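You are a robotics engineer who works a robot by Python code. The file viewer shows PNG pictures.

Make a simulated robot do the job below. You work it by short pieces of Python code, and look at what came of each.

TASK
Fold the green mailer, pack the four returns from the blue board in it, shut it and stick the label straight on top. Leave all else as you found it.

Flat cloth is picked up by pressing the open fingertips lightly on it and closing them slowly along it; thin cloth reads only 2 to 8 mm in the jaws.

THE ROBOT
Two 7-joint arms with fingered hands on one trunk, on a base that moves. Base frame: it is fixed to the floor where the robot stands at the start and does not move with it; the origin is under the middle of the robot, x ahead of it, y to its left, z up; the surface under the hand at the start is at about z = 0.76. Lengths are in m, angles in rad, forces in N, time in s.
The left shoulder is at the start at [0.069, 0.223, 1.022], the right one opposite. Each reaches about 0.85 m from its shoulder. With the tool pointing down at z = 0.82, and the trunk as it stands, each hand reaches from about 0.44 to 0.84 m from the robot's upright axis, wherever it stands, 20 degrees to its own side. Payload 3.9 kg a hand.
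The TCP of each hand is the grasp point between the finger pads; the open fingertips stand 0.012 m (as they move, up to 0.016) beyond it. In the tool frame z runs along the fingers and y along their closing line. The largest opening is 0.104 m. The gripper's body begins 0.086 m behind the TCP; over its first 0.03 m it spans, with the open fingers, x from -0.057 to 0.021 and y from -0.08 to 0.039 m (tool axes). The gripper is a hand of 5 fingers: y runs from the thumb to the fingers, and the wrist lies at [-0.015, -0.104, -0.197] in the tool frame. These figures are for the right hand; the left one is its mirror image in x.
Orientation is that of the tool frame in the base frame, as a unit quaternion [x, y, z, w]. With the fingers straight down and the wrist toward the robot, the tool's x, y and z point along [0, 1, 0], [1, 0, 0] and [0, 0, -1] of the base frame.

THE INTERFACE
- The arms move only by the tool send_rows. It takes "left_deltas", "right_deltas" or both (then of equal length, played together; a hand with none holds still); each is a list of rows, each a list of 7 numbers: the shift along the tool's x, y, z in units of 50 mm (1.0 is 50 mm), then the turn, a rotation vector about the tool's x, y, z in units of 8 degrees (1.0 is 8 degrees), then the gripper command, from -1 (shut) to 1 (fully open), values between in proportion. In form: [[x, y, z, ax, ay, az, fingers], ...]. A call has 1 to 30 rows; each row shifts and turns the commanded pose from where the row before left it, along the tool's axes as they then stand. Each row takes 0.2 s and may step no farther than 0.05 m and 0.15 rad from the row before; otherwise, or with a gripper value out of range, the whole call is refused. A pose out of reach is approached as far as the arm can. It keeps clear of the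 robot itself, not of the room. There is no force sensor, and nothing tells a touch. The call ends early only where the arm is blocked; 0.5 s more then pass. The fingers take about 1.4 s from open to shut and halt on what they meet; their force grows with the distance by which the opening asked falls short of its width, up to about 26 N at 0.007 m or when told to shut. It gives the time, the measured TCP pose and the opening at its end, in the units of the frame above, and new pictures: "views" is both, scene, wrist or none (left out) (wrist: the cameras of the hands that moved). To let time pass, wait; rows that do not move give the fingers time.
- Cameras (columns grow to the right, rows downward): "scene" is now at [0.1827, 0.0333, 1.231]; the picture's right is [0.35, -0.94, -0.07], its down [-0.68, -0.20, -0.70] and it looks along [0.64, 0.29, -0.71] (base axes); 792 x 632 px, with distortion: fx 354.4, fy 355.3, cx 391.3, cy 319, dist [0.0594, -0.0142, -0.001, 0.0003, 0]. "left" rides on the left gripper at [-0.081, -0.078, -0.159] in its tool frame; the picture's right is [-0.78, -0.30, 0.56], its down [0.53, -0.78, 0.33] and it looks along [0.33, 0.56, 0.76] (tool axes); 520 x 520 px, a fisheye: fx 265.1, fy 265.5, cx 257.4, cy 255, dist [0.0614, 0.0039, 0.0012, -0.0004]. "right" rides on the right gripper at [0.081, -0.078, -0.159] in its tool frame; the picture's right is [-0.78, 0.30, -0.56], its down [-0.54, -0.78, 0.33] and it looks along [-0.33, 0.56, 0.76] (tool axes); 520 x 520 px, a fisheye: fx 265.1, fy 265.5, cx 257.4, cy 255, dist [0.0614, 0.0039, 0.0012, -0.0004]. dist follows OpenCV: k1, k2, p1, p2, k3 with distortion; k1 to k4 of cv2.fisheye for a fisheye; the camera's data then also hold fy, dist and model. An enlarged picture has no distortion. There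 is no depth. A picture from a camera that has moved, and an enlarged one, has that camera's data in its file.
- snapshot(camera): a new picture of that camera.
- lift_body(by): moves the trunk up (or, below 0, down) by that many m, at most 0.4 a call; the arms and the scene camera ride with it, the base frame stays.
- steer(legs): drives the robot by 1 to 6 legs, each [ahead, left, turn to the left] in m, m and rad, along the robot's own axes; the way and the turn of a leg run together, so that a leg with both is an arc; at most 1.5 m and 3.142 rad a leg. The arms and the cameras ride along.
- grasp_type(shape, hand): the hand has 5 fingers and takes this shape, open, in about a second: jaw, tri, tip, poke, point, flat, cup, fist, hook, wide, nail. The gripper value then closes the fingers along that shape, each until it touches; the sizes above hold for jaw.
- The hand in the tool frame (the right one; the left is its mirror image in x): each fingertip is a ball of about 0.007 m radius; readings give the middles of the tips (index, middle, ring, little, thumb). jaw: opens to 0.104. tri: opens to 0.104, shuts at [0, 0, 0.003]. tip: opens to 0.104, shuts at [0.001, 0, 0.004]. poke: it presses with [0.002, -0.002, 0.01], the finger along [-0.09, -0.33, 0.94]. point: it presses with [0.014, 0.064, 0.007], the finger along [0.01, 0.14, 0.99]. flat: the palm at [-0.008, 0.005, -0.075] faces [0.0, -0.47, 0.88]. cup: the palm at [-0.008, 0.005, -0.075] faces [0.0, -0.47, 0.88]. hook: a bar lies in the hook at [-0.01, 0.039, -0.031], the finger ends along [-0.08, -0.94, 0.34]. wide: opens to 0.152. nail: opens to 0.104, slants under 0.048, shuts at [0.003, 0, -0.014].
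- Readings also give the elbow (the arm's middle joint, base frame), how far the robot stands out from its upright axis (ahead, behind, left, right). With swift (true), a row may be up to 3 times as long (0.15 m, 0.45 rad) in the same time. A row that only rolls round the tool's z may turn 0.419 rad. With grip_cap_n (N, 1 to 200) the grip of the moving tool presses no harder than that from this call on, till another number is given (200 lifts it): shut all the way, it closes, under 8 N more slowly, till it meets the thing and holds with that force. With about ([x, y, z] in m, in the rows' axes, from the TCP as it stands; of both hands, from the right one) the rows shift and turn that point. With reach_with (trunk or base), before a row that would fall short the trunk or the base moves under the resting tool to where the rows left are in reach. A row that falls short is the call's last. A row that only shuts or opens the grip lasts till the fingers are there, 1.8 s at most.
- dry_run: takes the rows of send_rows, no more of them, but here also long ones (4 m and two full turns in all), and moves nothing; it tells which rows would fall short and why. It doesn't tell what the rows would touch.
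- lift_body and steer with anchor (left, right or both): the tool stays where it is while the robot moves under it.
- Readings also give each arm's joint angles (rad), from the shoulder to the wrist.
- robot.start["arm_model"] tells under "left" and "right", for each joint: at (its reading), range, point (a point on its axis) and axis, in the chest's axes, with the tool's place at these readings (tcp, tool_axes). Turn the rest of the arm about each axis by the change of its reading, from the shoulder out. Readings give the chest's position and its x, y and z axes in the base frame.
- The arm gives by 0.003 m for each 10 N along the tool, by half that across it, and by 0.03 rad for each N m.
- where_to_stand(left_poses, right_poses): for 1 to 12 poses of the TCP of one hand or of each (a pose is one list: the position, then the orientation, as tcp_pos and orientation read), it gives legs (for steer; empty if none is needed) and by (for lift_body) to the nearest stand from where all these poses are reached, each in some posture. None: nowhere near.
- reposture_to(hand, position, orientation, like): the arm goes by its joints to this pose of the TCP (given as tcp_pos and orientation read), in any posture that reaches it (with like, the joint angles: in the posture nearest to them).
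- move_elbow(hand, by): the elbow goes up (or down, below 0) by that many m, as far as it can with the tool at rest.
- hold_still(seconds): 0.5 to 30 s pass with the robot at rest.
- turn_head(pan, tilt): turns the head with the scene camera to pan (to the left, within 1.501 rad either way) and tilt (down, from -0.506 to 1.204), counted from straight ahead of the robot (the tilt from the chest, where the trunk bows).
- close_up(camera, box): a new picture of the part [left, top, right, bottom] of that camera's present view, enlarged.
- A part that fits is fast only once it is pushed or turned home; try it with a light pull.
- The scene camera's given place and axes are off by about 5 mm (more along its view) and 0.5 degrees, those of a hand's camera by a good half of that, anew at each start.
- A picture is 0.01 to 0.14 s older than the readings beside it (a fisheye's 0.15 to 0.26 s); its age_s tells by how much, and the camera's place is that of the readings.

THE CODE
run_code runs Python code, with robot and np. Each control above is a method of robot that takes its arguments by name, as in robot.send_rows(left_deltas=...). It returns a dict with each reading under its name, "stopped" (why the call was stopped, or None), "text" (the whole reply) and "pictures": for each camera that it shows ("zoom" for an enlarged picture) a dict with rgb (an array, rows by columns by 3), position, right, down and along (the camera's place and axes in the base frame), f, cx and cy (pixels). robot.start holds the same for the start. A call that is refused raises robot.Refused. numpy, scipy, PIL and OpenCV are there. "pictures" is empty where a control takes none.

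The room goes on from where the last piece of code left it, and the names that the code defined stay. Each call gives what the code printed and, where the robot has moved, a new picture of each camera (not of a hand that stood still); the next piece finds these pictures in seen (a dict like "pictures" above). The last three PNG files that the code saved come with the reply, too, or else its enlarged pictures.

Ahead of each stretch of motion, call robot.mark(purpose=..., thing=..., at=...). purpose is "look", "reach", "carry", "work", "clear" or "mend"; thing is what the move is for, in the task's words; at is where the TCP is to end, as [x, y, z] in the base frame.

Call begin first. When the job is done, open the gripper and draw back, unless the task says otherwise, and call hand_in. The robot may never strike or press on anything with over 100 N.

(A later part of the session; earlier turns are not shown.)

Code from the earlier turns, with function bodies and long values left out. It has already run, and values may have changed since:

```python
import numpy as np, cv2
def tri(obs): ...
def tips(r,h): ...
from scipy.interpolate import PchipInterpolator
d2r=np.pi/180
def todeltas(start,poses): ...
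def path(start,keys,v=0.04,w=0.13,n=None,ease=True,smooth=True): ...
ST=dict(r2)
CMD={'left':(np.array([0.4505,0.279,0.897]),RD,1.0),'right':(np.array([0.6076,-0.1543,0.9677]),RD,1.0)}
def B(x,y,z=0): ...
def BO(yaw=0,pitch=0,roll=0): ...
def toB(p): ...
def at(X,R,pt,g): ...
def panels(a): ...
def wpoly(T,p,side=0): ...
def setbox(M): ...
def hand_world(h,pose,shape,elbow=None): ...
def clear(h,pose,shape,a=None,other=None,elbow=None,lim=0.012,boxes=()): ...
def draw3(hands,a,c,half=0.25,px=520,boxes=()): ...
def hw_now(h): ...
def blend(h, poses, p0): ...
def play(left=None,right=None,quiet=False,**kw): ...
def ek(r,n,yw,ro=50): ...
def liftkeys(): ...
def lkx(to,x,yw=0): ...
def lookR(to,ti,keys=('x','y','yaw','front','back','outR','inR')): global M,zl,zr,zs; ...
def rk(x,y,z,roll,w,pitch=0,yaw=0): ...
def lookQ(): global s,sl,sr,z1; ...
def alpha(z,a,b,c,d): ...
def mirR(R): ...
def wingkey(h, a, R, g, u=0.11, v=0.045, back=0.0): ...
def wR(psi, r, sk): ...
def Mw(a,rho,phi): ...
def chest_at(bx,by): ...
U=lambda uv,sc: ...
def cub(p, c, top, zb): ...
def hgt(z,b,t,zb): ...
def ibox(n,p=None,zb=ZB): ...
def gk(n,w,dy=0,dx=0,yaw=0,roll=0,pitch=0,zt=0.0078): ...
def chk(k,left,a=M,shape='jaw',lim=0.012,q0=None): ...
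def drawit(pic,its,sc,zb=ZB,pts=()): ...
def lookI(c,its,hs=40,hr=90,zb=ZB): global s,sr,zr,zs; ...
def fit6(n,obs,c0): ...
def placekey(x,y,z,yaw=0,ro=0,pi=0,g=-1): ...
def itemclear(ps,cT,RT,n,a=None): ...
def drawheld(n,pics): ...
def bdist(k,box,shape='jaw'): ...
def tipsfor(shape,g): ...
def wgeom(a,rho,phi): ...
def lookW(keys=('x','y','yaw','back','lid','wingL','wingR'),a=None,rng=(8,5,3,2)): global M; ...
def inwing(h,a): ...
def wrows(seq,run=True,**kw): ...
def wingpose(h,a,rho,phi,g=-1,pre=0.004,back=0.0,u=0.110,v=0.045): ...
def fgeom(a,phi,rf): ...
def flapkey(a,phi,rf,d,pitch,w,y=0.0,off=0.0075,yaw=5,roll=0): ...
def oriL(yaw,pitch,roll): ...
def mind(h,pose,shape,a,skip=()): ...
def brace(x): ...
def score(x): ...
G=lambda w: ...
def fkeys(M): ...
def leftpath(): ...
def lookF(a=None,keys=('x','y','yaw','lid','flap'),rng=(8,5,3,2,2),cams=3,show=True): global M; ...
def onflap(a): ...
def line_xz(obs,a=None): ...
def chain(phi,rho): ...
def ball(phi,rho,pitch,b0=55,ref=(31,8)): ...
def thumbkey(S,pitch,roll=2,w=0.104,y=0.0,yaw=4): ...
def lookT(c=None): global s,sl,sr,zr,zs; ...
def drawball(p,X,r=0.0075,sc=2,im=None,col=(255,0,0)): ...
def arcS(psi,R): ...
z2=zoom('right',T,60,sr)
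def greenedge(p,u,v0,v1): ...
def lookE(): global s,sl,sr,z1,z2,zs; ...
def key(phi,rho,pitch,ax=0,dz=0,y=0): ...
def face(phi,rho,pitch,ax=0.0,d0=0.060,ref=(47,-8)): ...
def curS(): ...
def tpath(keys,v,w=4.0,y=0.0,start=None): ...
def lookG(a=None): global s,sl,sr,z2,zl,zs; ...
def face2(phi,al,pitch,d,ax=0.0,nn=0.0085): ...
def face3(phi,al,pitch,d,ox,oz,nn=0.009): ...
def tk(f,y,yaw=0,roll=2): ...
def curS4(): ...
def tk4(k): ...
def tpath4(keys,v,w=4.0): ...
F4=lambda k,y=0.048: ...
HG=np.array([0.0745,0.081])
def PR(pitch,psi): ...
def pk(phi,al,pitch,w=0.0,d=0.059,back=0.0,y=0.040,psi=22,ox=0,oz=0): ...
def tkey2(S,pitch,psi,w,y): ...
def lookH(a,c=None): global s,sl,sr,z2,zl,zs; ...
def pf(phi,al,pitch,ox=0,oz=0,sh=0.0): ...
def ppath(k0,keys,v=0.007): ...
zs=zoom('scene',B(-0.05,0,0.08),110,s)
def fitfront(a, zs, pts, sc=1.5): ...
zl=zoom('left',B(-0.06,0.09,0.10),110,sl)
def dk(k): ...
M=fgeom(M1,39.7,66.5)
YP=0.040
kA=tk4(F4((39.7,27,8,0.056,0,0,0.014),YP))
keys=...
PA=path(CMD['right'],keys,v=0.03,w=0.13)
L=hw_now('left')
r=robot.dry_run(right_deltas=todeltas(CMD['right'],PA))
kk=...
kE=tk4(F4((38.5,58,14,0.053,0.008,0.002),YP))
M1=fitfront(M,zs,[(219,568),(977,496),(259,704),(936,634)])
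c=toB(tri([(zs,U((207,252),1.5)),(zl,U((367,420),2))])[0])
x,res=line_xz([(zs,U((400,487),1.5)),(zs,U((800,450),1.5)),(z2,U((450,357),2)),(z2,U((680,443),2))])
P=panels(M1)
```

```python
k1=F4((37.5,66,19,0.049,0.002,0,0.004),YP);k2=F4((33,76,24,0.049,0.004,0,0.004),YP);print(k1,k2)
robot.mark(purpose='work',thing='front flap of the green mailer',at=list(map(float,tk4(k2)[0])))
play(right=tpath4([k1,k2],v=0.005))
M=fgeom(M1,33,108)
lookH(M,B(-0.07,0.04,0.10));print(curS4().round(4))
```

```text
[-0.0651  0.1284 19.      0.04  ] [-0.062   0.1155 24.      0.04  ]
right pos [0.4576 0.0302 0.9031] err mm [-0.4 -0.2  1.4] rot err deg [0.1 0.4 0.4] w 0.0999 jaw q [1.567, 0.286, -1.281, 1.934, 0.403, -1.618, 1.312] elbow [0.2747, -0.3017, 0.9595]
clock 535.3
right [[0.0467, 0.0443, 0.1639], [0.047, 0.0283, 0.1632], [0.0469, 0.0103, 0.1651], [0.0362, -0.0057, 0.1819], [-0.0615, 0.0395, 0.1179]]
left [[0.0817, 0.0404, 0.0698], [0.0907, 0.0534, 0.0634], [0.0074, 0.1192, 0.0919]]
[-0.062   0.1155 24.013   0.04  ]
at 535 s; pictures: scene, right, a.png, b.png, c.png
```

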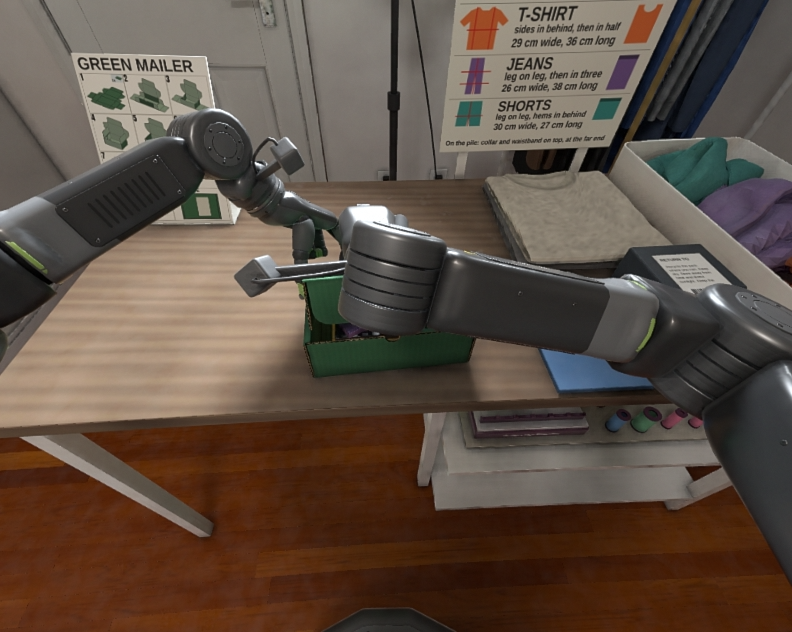

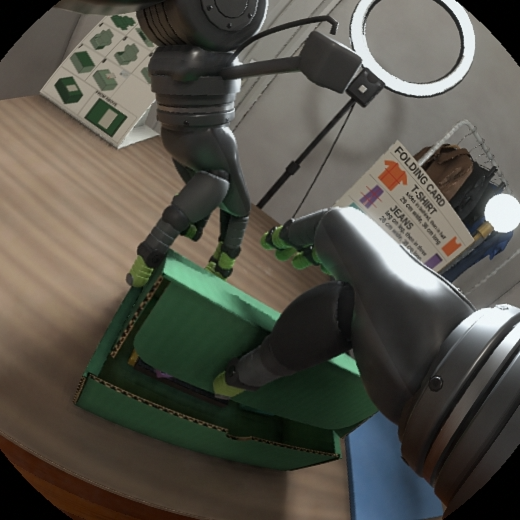

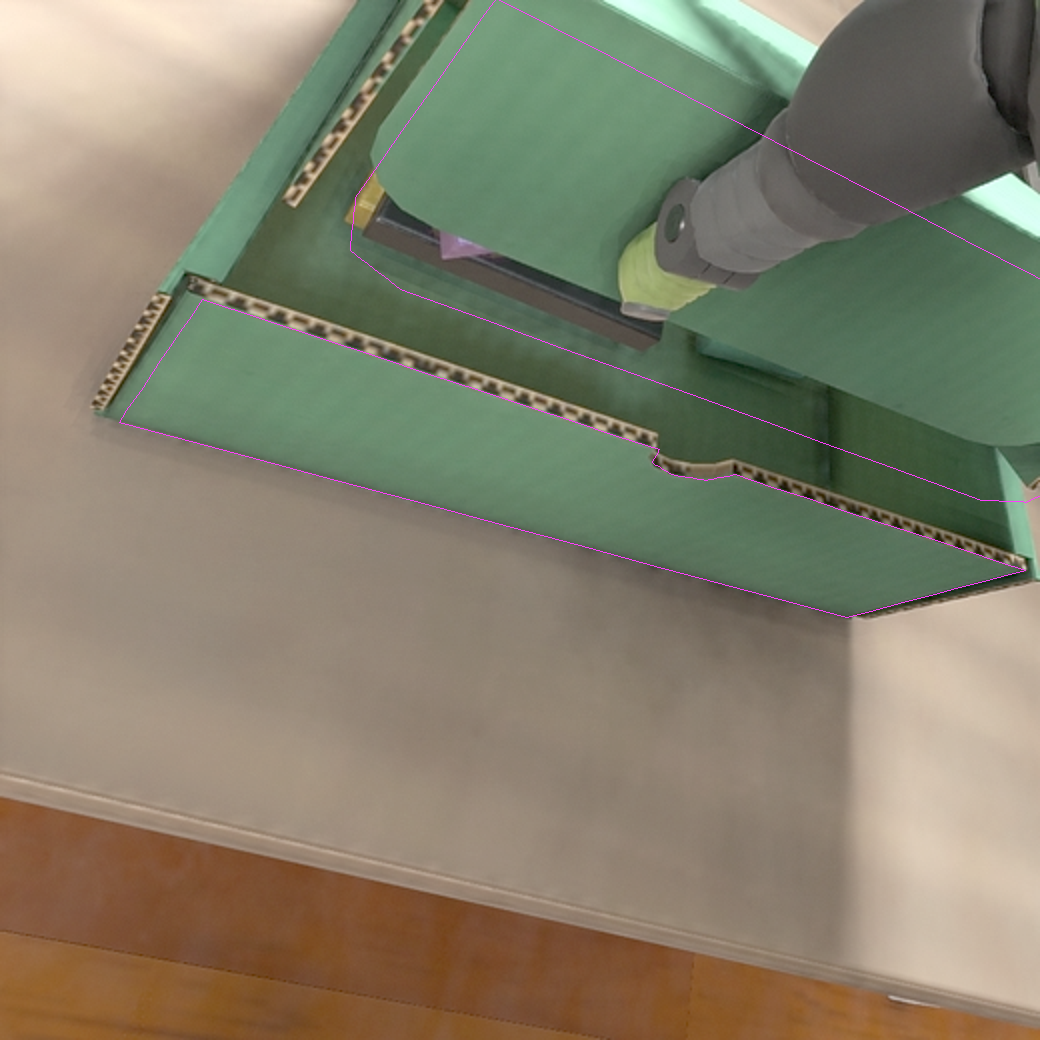

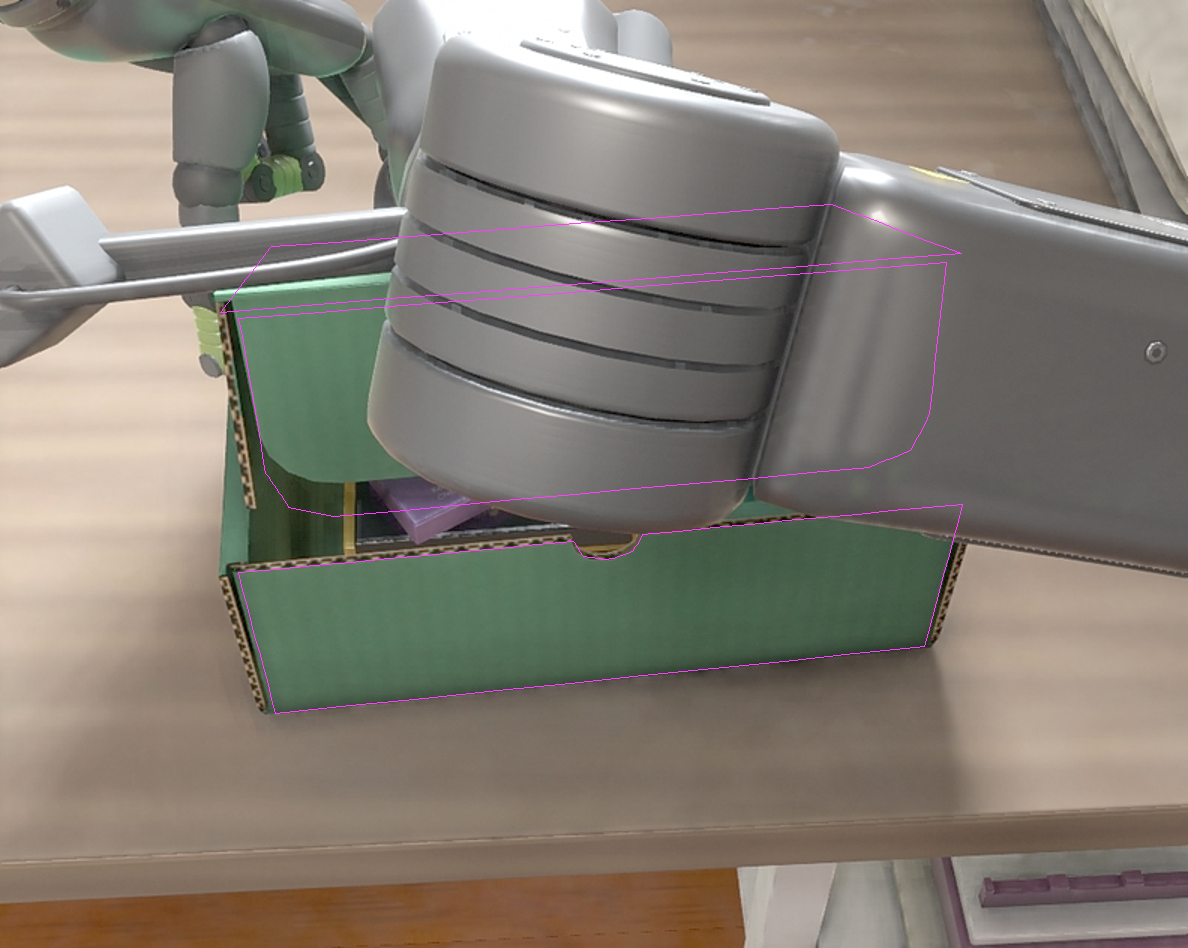

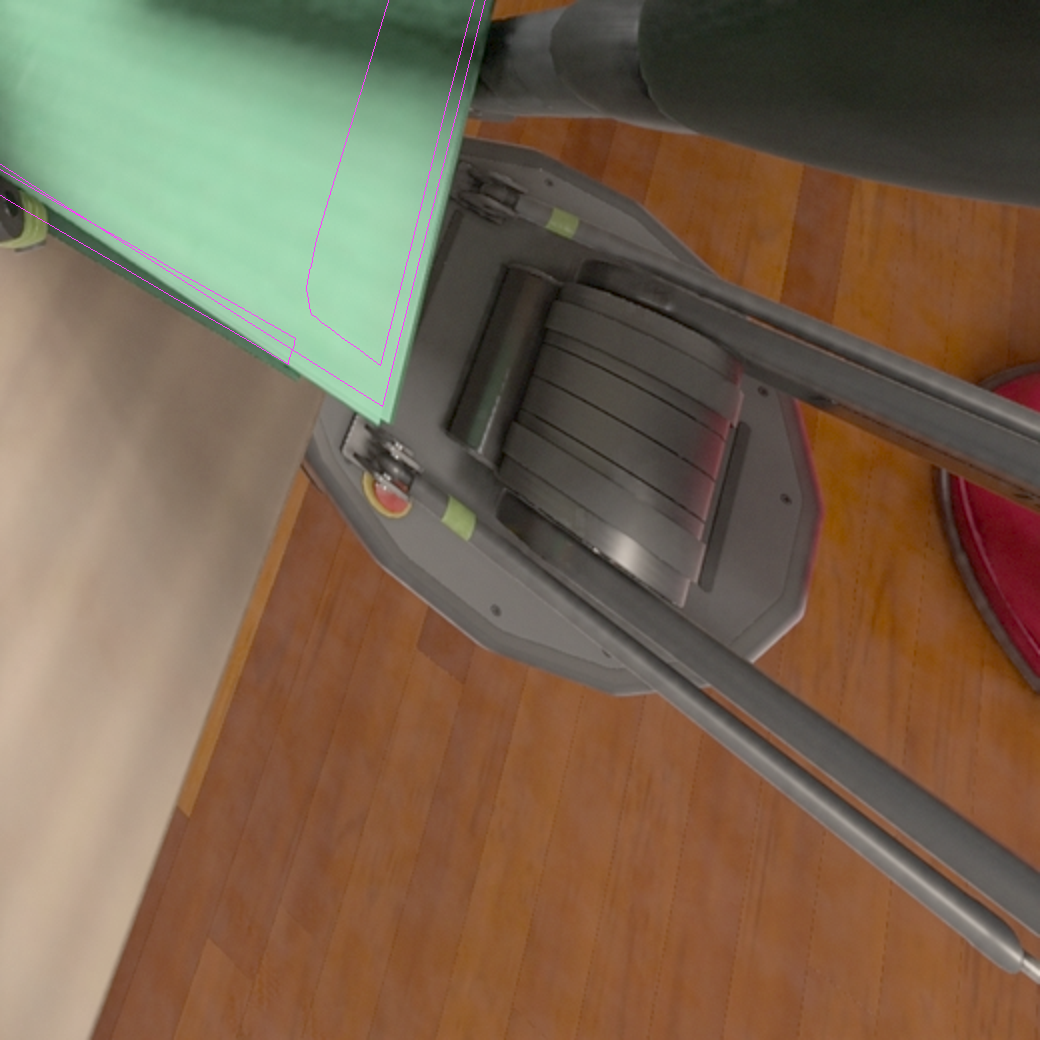

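```python
k3=np.array([-0.066,0.105,24,YP]);k4=np.array([-0.0715,0.0930,23,YP])
robot.mark(purpose='work',thing='front flap of the green mailer',at=list(map(float,tk4(k4)[0])))
play(right=tpath4([k3,k4],v=0.005))
M=fgeom(M1,26,112)
lookH(M,B(-0.07,0.04,0.09));print(curS4().round(4))
```

```text
right pos [0.4492 0.0296 0.879 ] err mm [0.1 0.2 0.7] rot err deg [0.2 0.1 0.3] w 0.1024 jaw q [1.531, 0.298, -1.319, 1.962, 0.37, -1.611, 1.347] elbow [0.269, -0.307, 0.9476]
clock 536.7
right [[0.0385, 0.0446, 0.1392], [0.0388, 0.0285, 0.1385], [0.0387, 0.0105, 0.1404], [0.0282, -0.0055, 0.1573], [-0.0788, 0.0383, 0.0949]]
left [[0.0808, 0.0413, 0.0709], [0.0908, 0.0536, 0.0634], [0.0075, 0.1194, 0.0919]]
[-0.0715  0.093  23.0126  0.04  ]
at 537 s; pictures: scene, right, a.png, b.png, c.png
```

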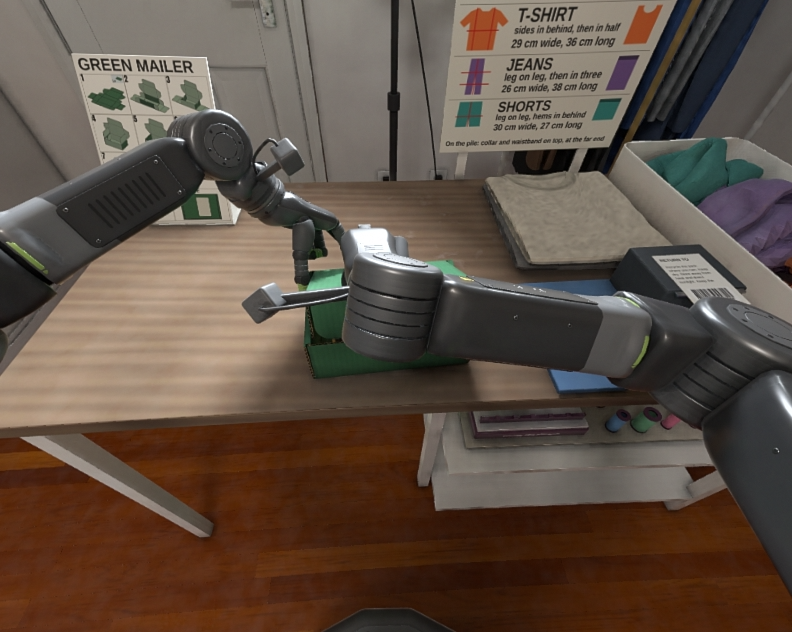

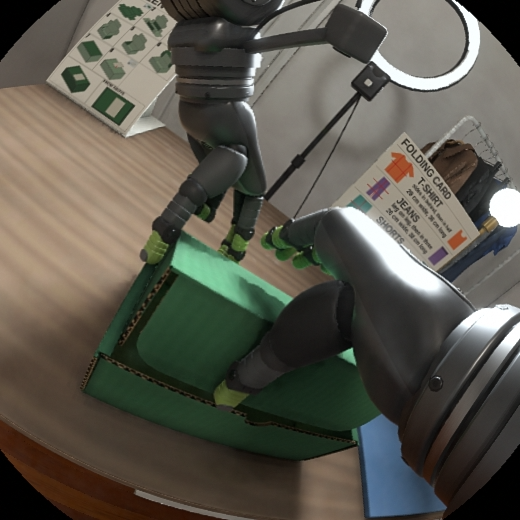

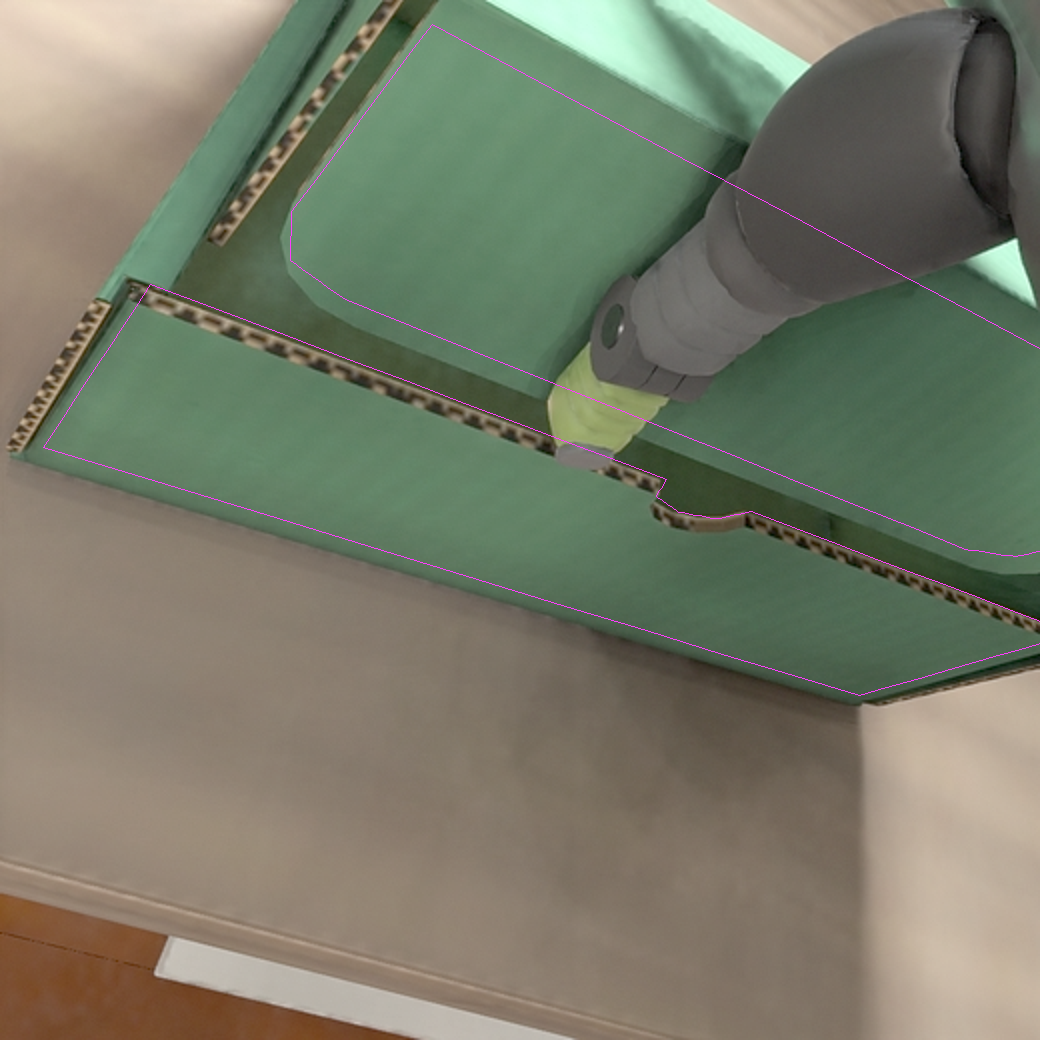

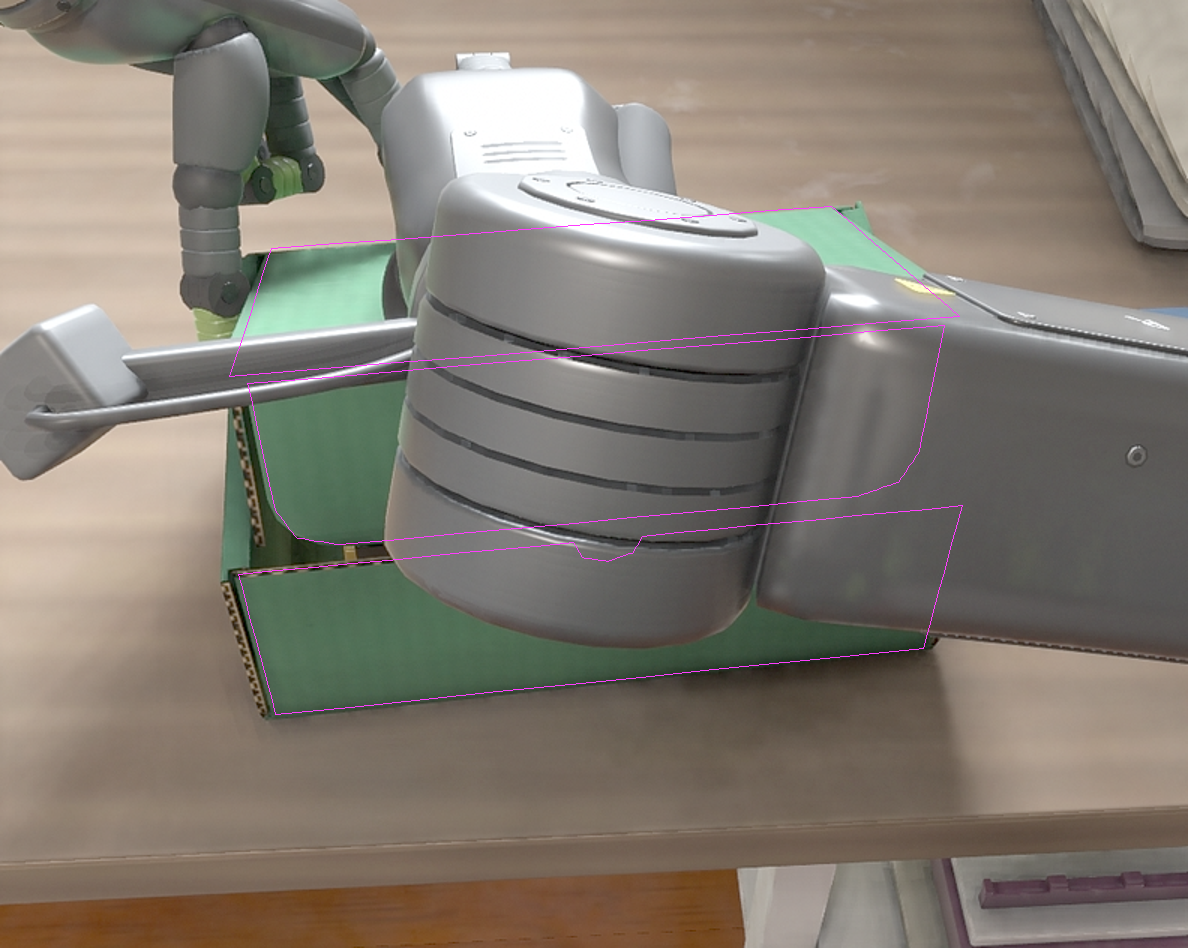

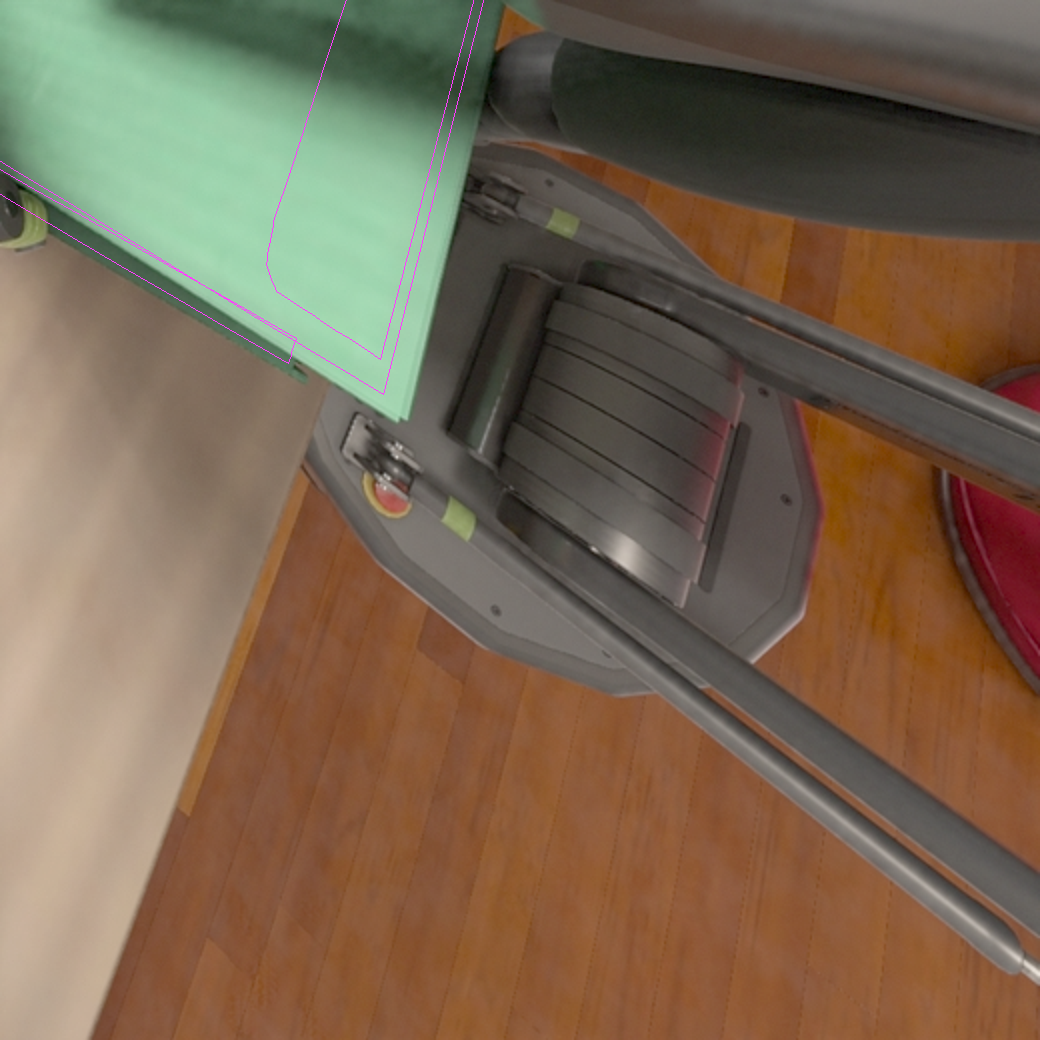

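```python
def lball(phi,s,n=0.0095): return HG+s*np.array([-np.cos(phi*d2r),np.sin(phi*d2r)])+n*np.array([np.sin(phi*d2r),np.cos(phi*d2r)])
def kTF(S,F,y=YP):
    S=np.array(S);d=np.array(F)-S;D=np.linalg.norm(d);g=np.clip((D-0.015)/0.104*2-1,-1,1);T=tipsfor('jaw',g)[0];v=(T[0]+T[1])/2-T[4]
    pitch=np.degrees(np.arctan2(d[1],d[0])+np.arctan2(v[2],v[1]))
    return at(B(S[0],y,S[1]),BO(0,pitch,2),T[4],g),pitch
def fing(k): return toB(k[0]+k[1].apply(tipsfor('jaw',k[2])[0]))
S0=np.array([-0.0715,0.093]);F0=fing(CMD['right'])[:2].mean(0)[[0,2]];print(F0,kTF(S0,F0)[1])
def tfpath(keys,v):
    T=fing(CMD['right']);K_=np.array([np.r_[T[4][[0,2]],T[:2].mean(0)[[0,2]]]]+[np.r_[a,b] for a,b in keys]);vv=np.broadcast_to(v,len(keys))
    t=np.r_[0,np.cumsum([max(np.linalg.norm(K_[i+1,:2]-K_[i,:2]),np.linalg.norm(K_[i+1,2:]-K_[i,2:]))/vv[i] for i in range(len(keys))])]
    f=PchipInterpolator(t,K_);N=int(np.ceil(t[-1]+1));wt=np.ones(N);wt[0]=wt[-1]=0.5
    return blend('right',[kTF(k[:2],k[2:])[0] for k in f(np.clip(np.cumsum(wt)/wt.sum()*t[-1],0,t[-1]))],kTF(K_[0,:2],K_[0,2:])[0])
PT=tfpath([((-0.071,0.0935),lball(28,0.085,0.022)),((-0.0705,0.094),lball(28,0.10,0.010)),((-0.072,0.0935),lball(17,0.10,0.008))],[0.007,0.005,0.004])
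L=hw_now('left')
for p in PT:
    T=fing(p);print(T[4].round(4),T[1].round(4),round(p[2],2),clear('right',p,'jaw',fgeom(M1,28,111),other=L))
print(robot.dry_run(right_deltas=todeltas(CMD['right'],PT))['text'][:300])
```

```text
[0.0386 0.138 ] 22.94899540579513
[-0.0714  0.04    0.0931] [0.035  0.0274 0.1378] 0.94 front:t3 5 | flap:t3 -1
[-0.0713  0.04    0.0932] [0.0278 0.0274 0.1387] 0.81 front:t3 6 | flap:t3 -1
[-0.0712  0.04    0.0933] [0.0211 0.0274 0.1393] 0.7 front:t3 6 | flap:t3 -1
[-0.0711  0.04    0.0934] [0.0149 0.0274 0.1396] 0.59 front:t3 6 | flap:t3 -2
[-0.071   0.04    0.0935] [0.0092 0.0274 0.1397] 0.49 front:t3 6 | flap:t3 -2
[-0.0708  0.04    0.0937] [0.0037 0.0274 0.1393] 0.4 front:t3 6 | lid:m3 11,i3 11 | flap:t3 -2
[-0.0707  0.04    0.0938] [-0.0015  0.0274  0.1385] 0.3 front:t3 6 | lid:m3 7,i3 8,r3 9 | flap:t3 -2
[-0.0705  0.04    0.094 ] [-0.006   0.0275  0.1374] 0.21 front:t3 7 | lid:m3 4,i3 5,r3 6 | flap:t3 -2
[-0.0705  0.04    0.094 ] [-0.0092  0.0275  0.136 ] 0.15 front:t3 7 | lid:m3 1,i3 2,r3 4 | flap:t3 -2
[-0.0706  0.04    0.094 ] [-0.0117  0.0276  0.1342] 0.09 front:t3 6 | lid:m3 -1,i3 -1,r3 1 | flap:t3 -2
[-0.0707  0.04    0.094 ] [-0.0141  0.0277  0.1315] 0.02 front:t3 7 | lid:m3 -5,i3 -4,r3 -3 | flap:t3 -2
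[-0.071   0.04    0.0939] [-0.0162  0.0278  0.1281] -0.04 front:t3 6 | lid:m3 -7,i3 -7,r3 -7 | flap:t3 -2
[-0.0713  0.04    0.0938] [-0.0177  0.0279  0.1241] -0.1 front:t3 6 | lid:m3 -7,i3 -7,r3 -7 | flap:t3 -1
[-0.0718  0.04    0.0936] [-0.0186  0.0281  0.1197] -0.15 front:t3 6 | lid:m3 -8,i3 -8,r3 -7 | flap:t3 -1
[-0.072   0.04    0.0935] [-0.0187  0.0282  0.1173] -0.16 front:t3 6 | lid:r3 -8,i3 -8,l3 -7 | flap:t3 -1
every row is in reach
right fingertips at the last pose, as now bent (base frame): [[0.475, 0.037, 0.892], [0.477, 0.02, 0.89], [0.478, 0.003, 0.892], [0.469, -0.013, 0.909], [0.361, 0.019, 0.842]]
at 537 s; pictures: scene
```

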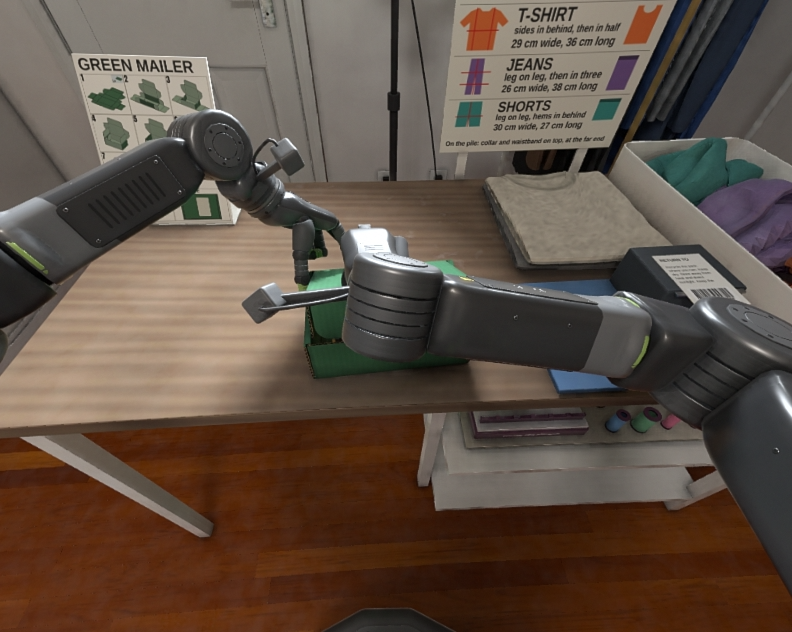

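```python
robot.mark(purpose='work',thing='lid of the green mailer',at=list(map(float,PT[-1][0])))
play(right=PT)
M=fgeom(M1,19,103)
lookH(M,B(-0.07,0.04,0.09))
```

```text
right pos [0.4209 0.0245 0.8698] err mm [ 0.9 -2.   1. ] rot err deg [-0.1 -0.2 -0.1] w 0.0653 jaw q [1.489, 0.307, -1.363, 2.077, 0.267, -1.693, 1.407] elbow [0.264, -0.3097, 0.9369]
clock 540.2
right [[-0.0088, 0.0427, 0.1244], [-0.0073, 0.0252, 0.1236], [-0.0101, 0.0093, 0.1259], [-0.0169, -0.0051, 0.1362], [-0.0779, 0.0374, 0.09]]
left [[0.0804, 0.0408, 0.0696], [0.0898, 0.0543, 0.0632], [0.0067, 0.1203, 0.092]]
at 540 s; pictures: scene, right, a.png, b.png, c.png
```

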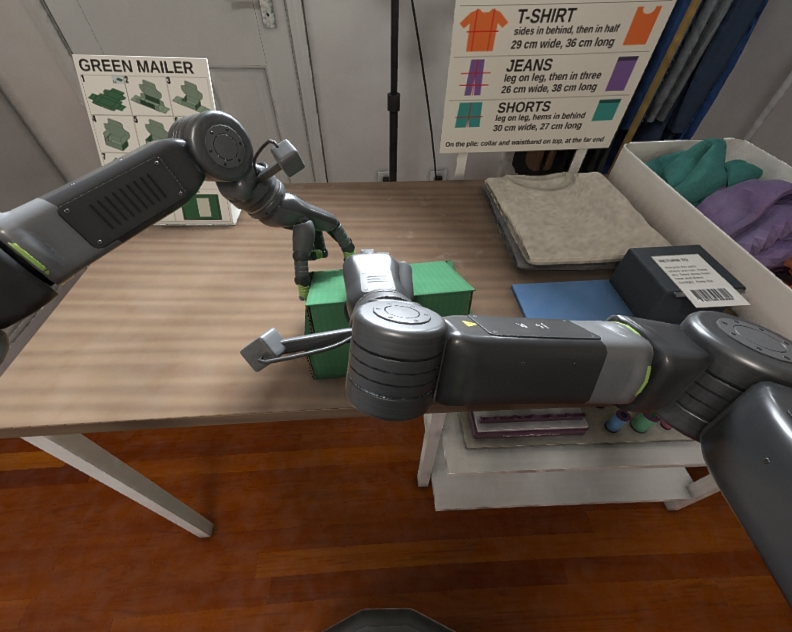

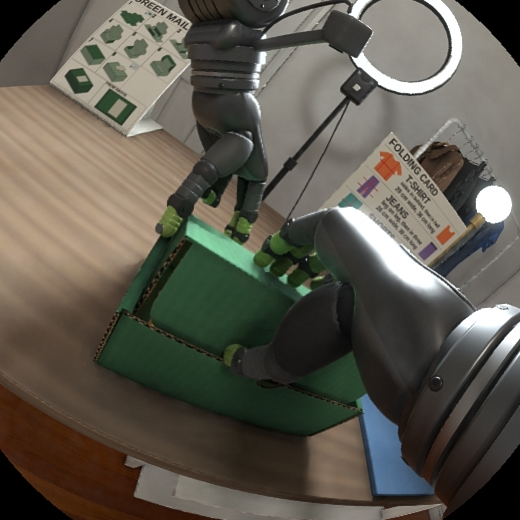

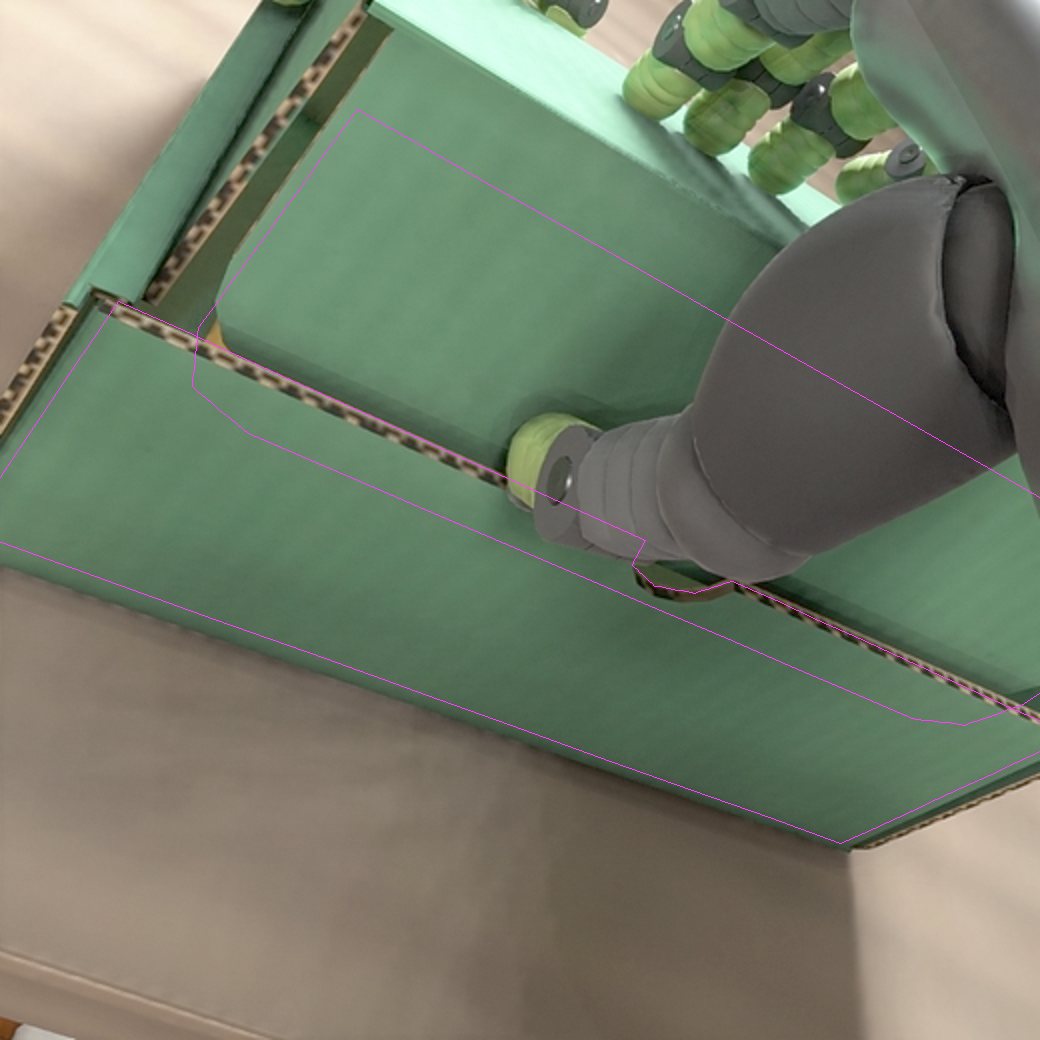

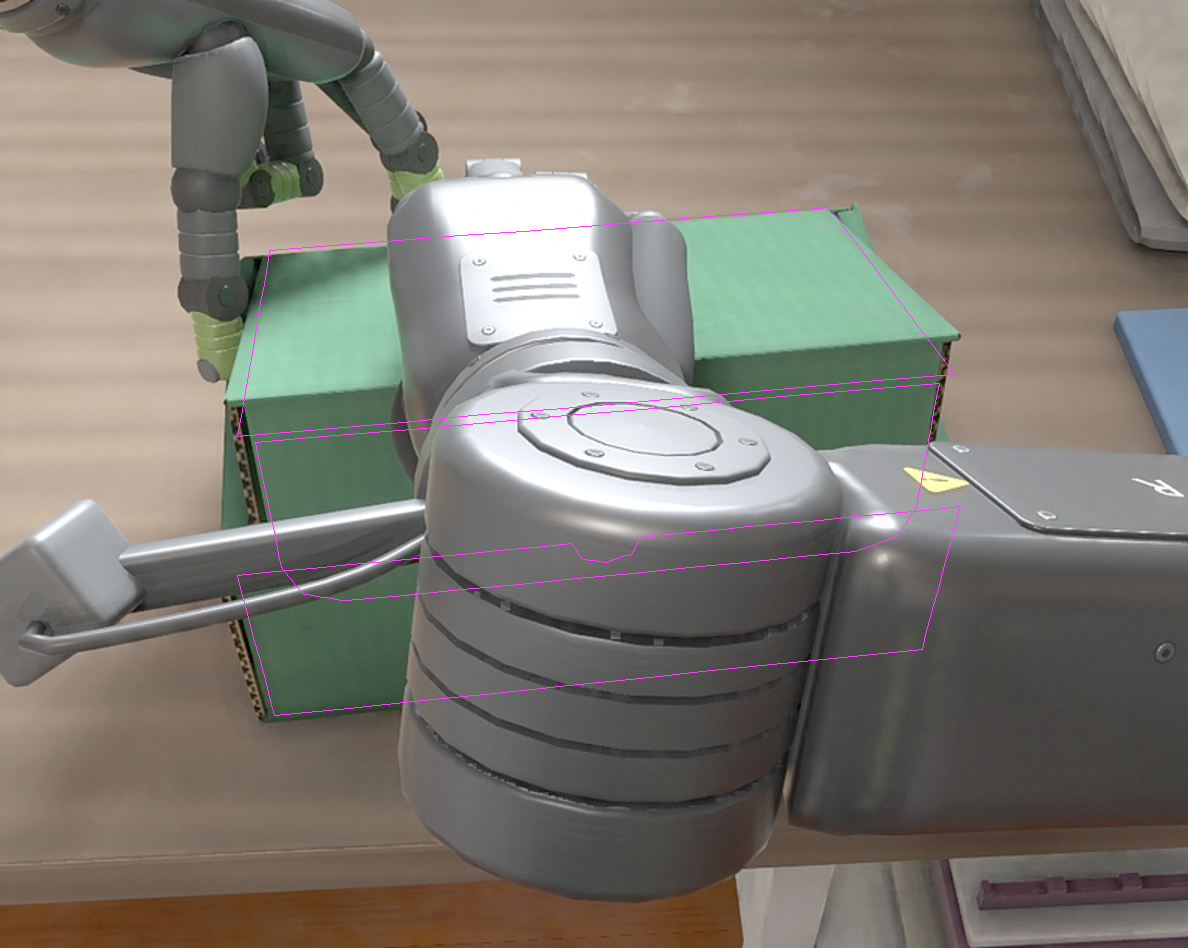

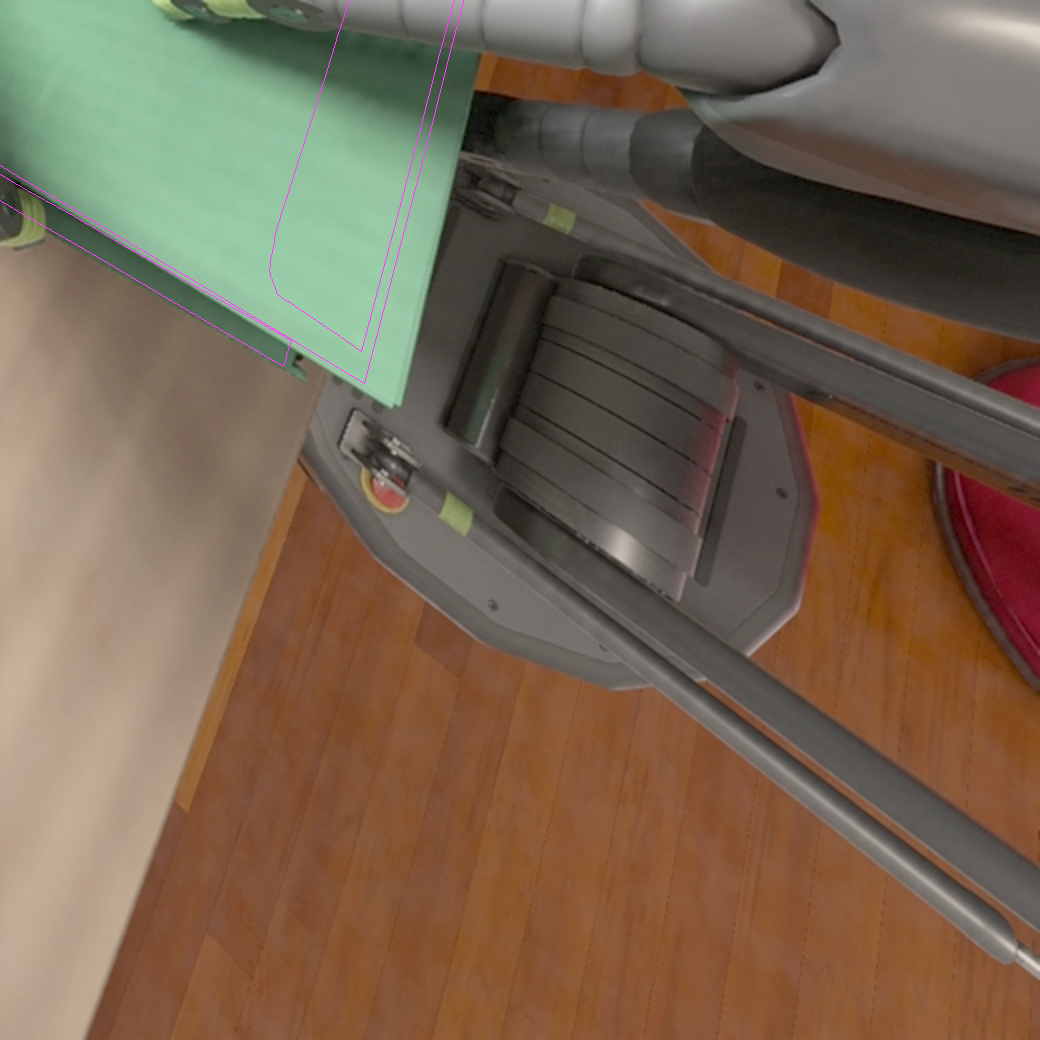

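```python
PT=tfpath([((-0.089,0.096),lball(20,0.096,0.006)),((-0.098,0.076),lball(8,0.098,0.005))],[0.005,0.005])
for p in PT:
    T=fing(p);print(T[4].round(4),T[1].round(4),round(p[2],2),clear('right',p,'jaw',fgeom(M1,0,90),other=L))
robot.mark(purpose='work',thing='lid of the green mailer',at=list(map(float,PT[-1][0])))
play(right=PT)
M=fgeom(M1,10,97)
lookH(M,B(-0.07,0.04,0.08))
```

```text
[-0.075   0.04    0.0944] [-0.0174  0.0282  0.1179] -0.09 front:t3 7 | lid:t3 5 | flap:t3 7
[-0.0806  0.04    0.0955] [-0.0153  0.0282  0.1186] 0.05 front:t3 8 | lid:t3 8 | flap:t3 9
[-0.0853  0.04    0.0959] [-0.014   0.0282  0.1188] 0.15 front:t3 10 | lid:t3 11 | flap:t3 11
[-0.089  0.04   0.096] [-0.0136  0.0282  0.1188] 0.23 
[-0.0918  0.04    0.0948] [-0.014   0.0282  0.1176] 0.27 
[-0.0943  0.04    0.0913] [-0.0152  0.0282  0.1141] 0.3 
[-0.0963  0.04    0.0861] [-0.0172  0.0282  0.1089] 0.3 
[-0.0977  0.04    0.0796] [-0.02    0.0282  0.1024] 0.27 
[-0.098  0.04   0.076] [-0.0217  0.0282  0.0989] 0.24 lid:m3 10,i3 12
right pos [0.4072 0.0237 0.8537] err mm [ 1.2 -1.2  2.9] rot err deg [ 0.3 -0.4  0.1] w 0.0665 jaw q [1.478, 0.307, -1.33, 2.065, 0.398, -1.707, 1.391] elbow [0.2637, -0.3086, 0.9326]
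clock 542.6
right [[-0.021, 0.0436, 0.1034], [-0.0169, 0.0269, 0.1035], [-0.0214, 0.0102, 0.1051], [-0.0238, -0.0054, 0.1169], [-0.0955, 0.039, 0.0783]]
left [[0.0811, 0.0413, 0.0704], [0.0893, 0.0542, 0.0633], [0.0064, 0.1203, 0.092]]
at 543 s; pictures: scene, right, a.png, b.png, c.png
```

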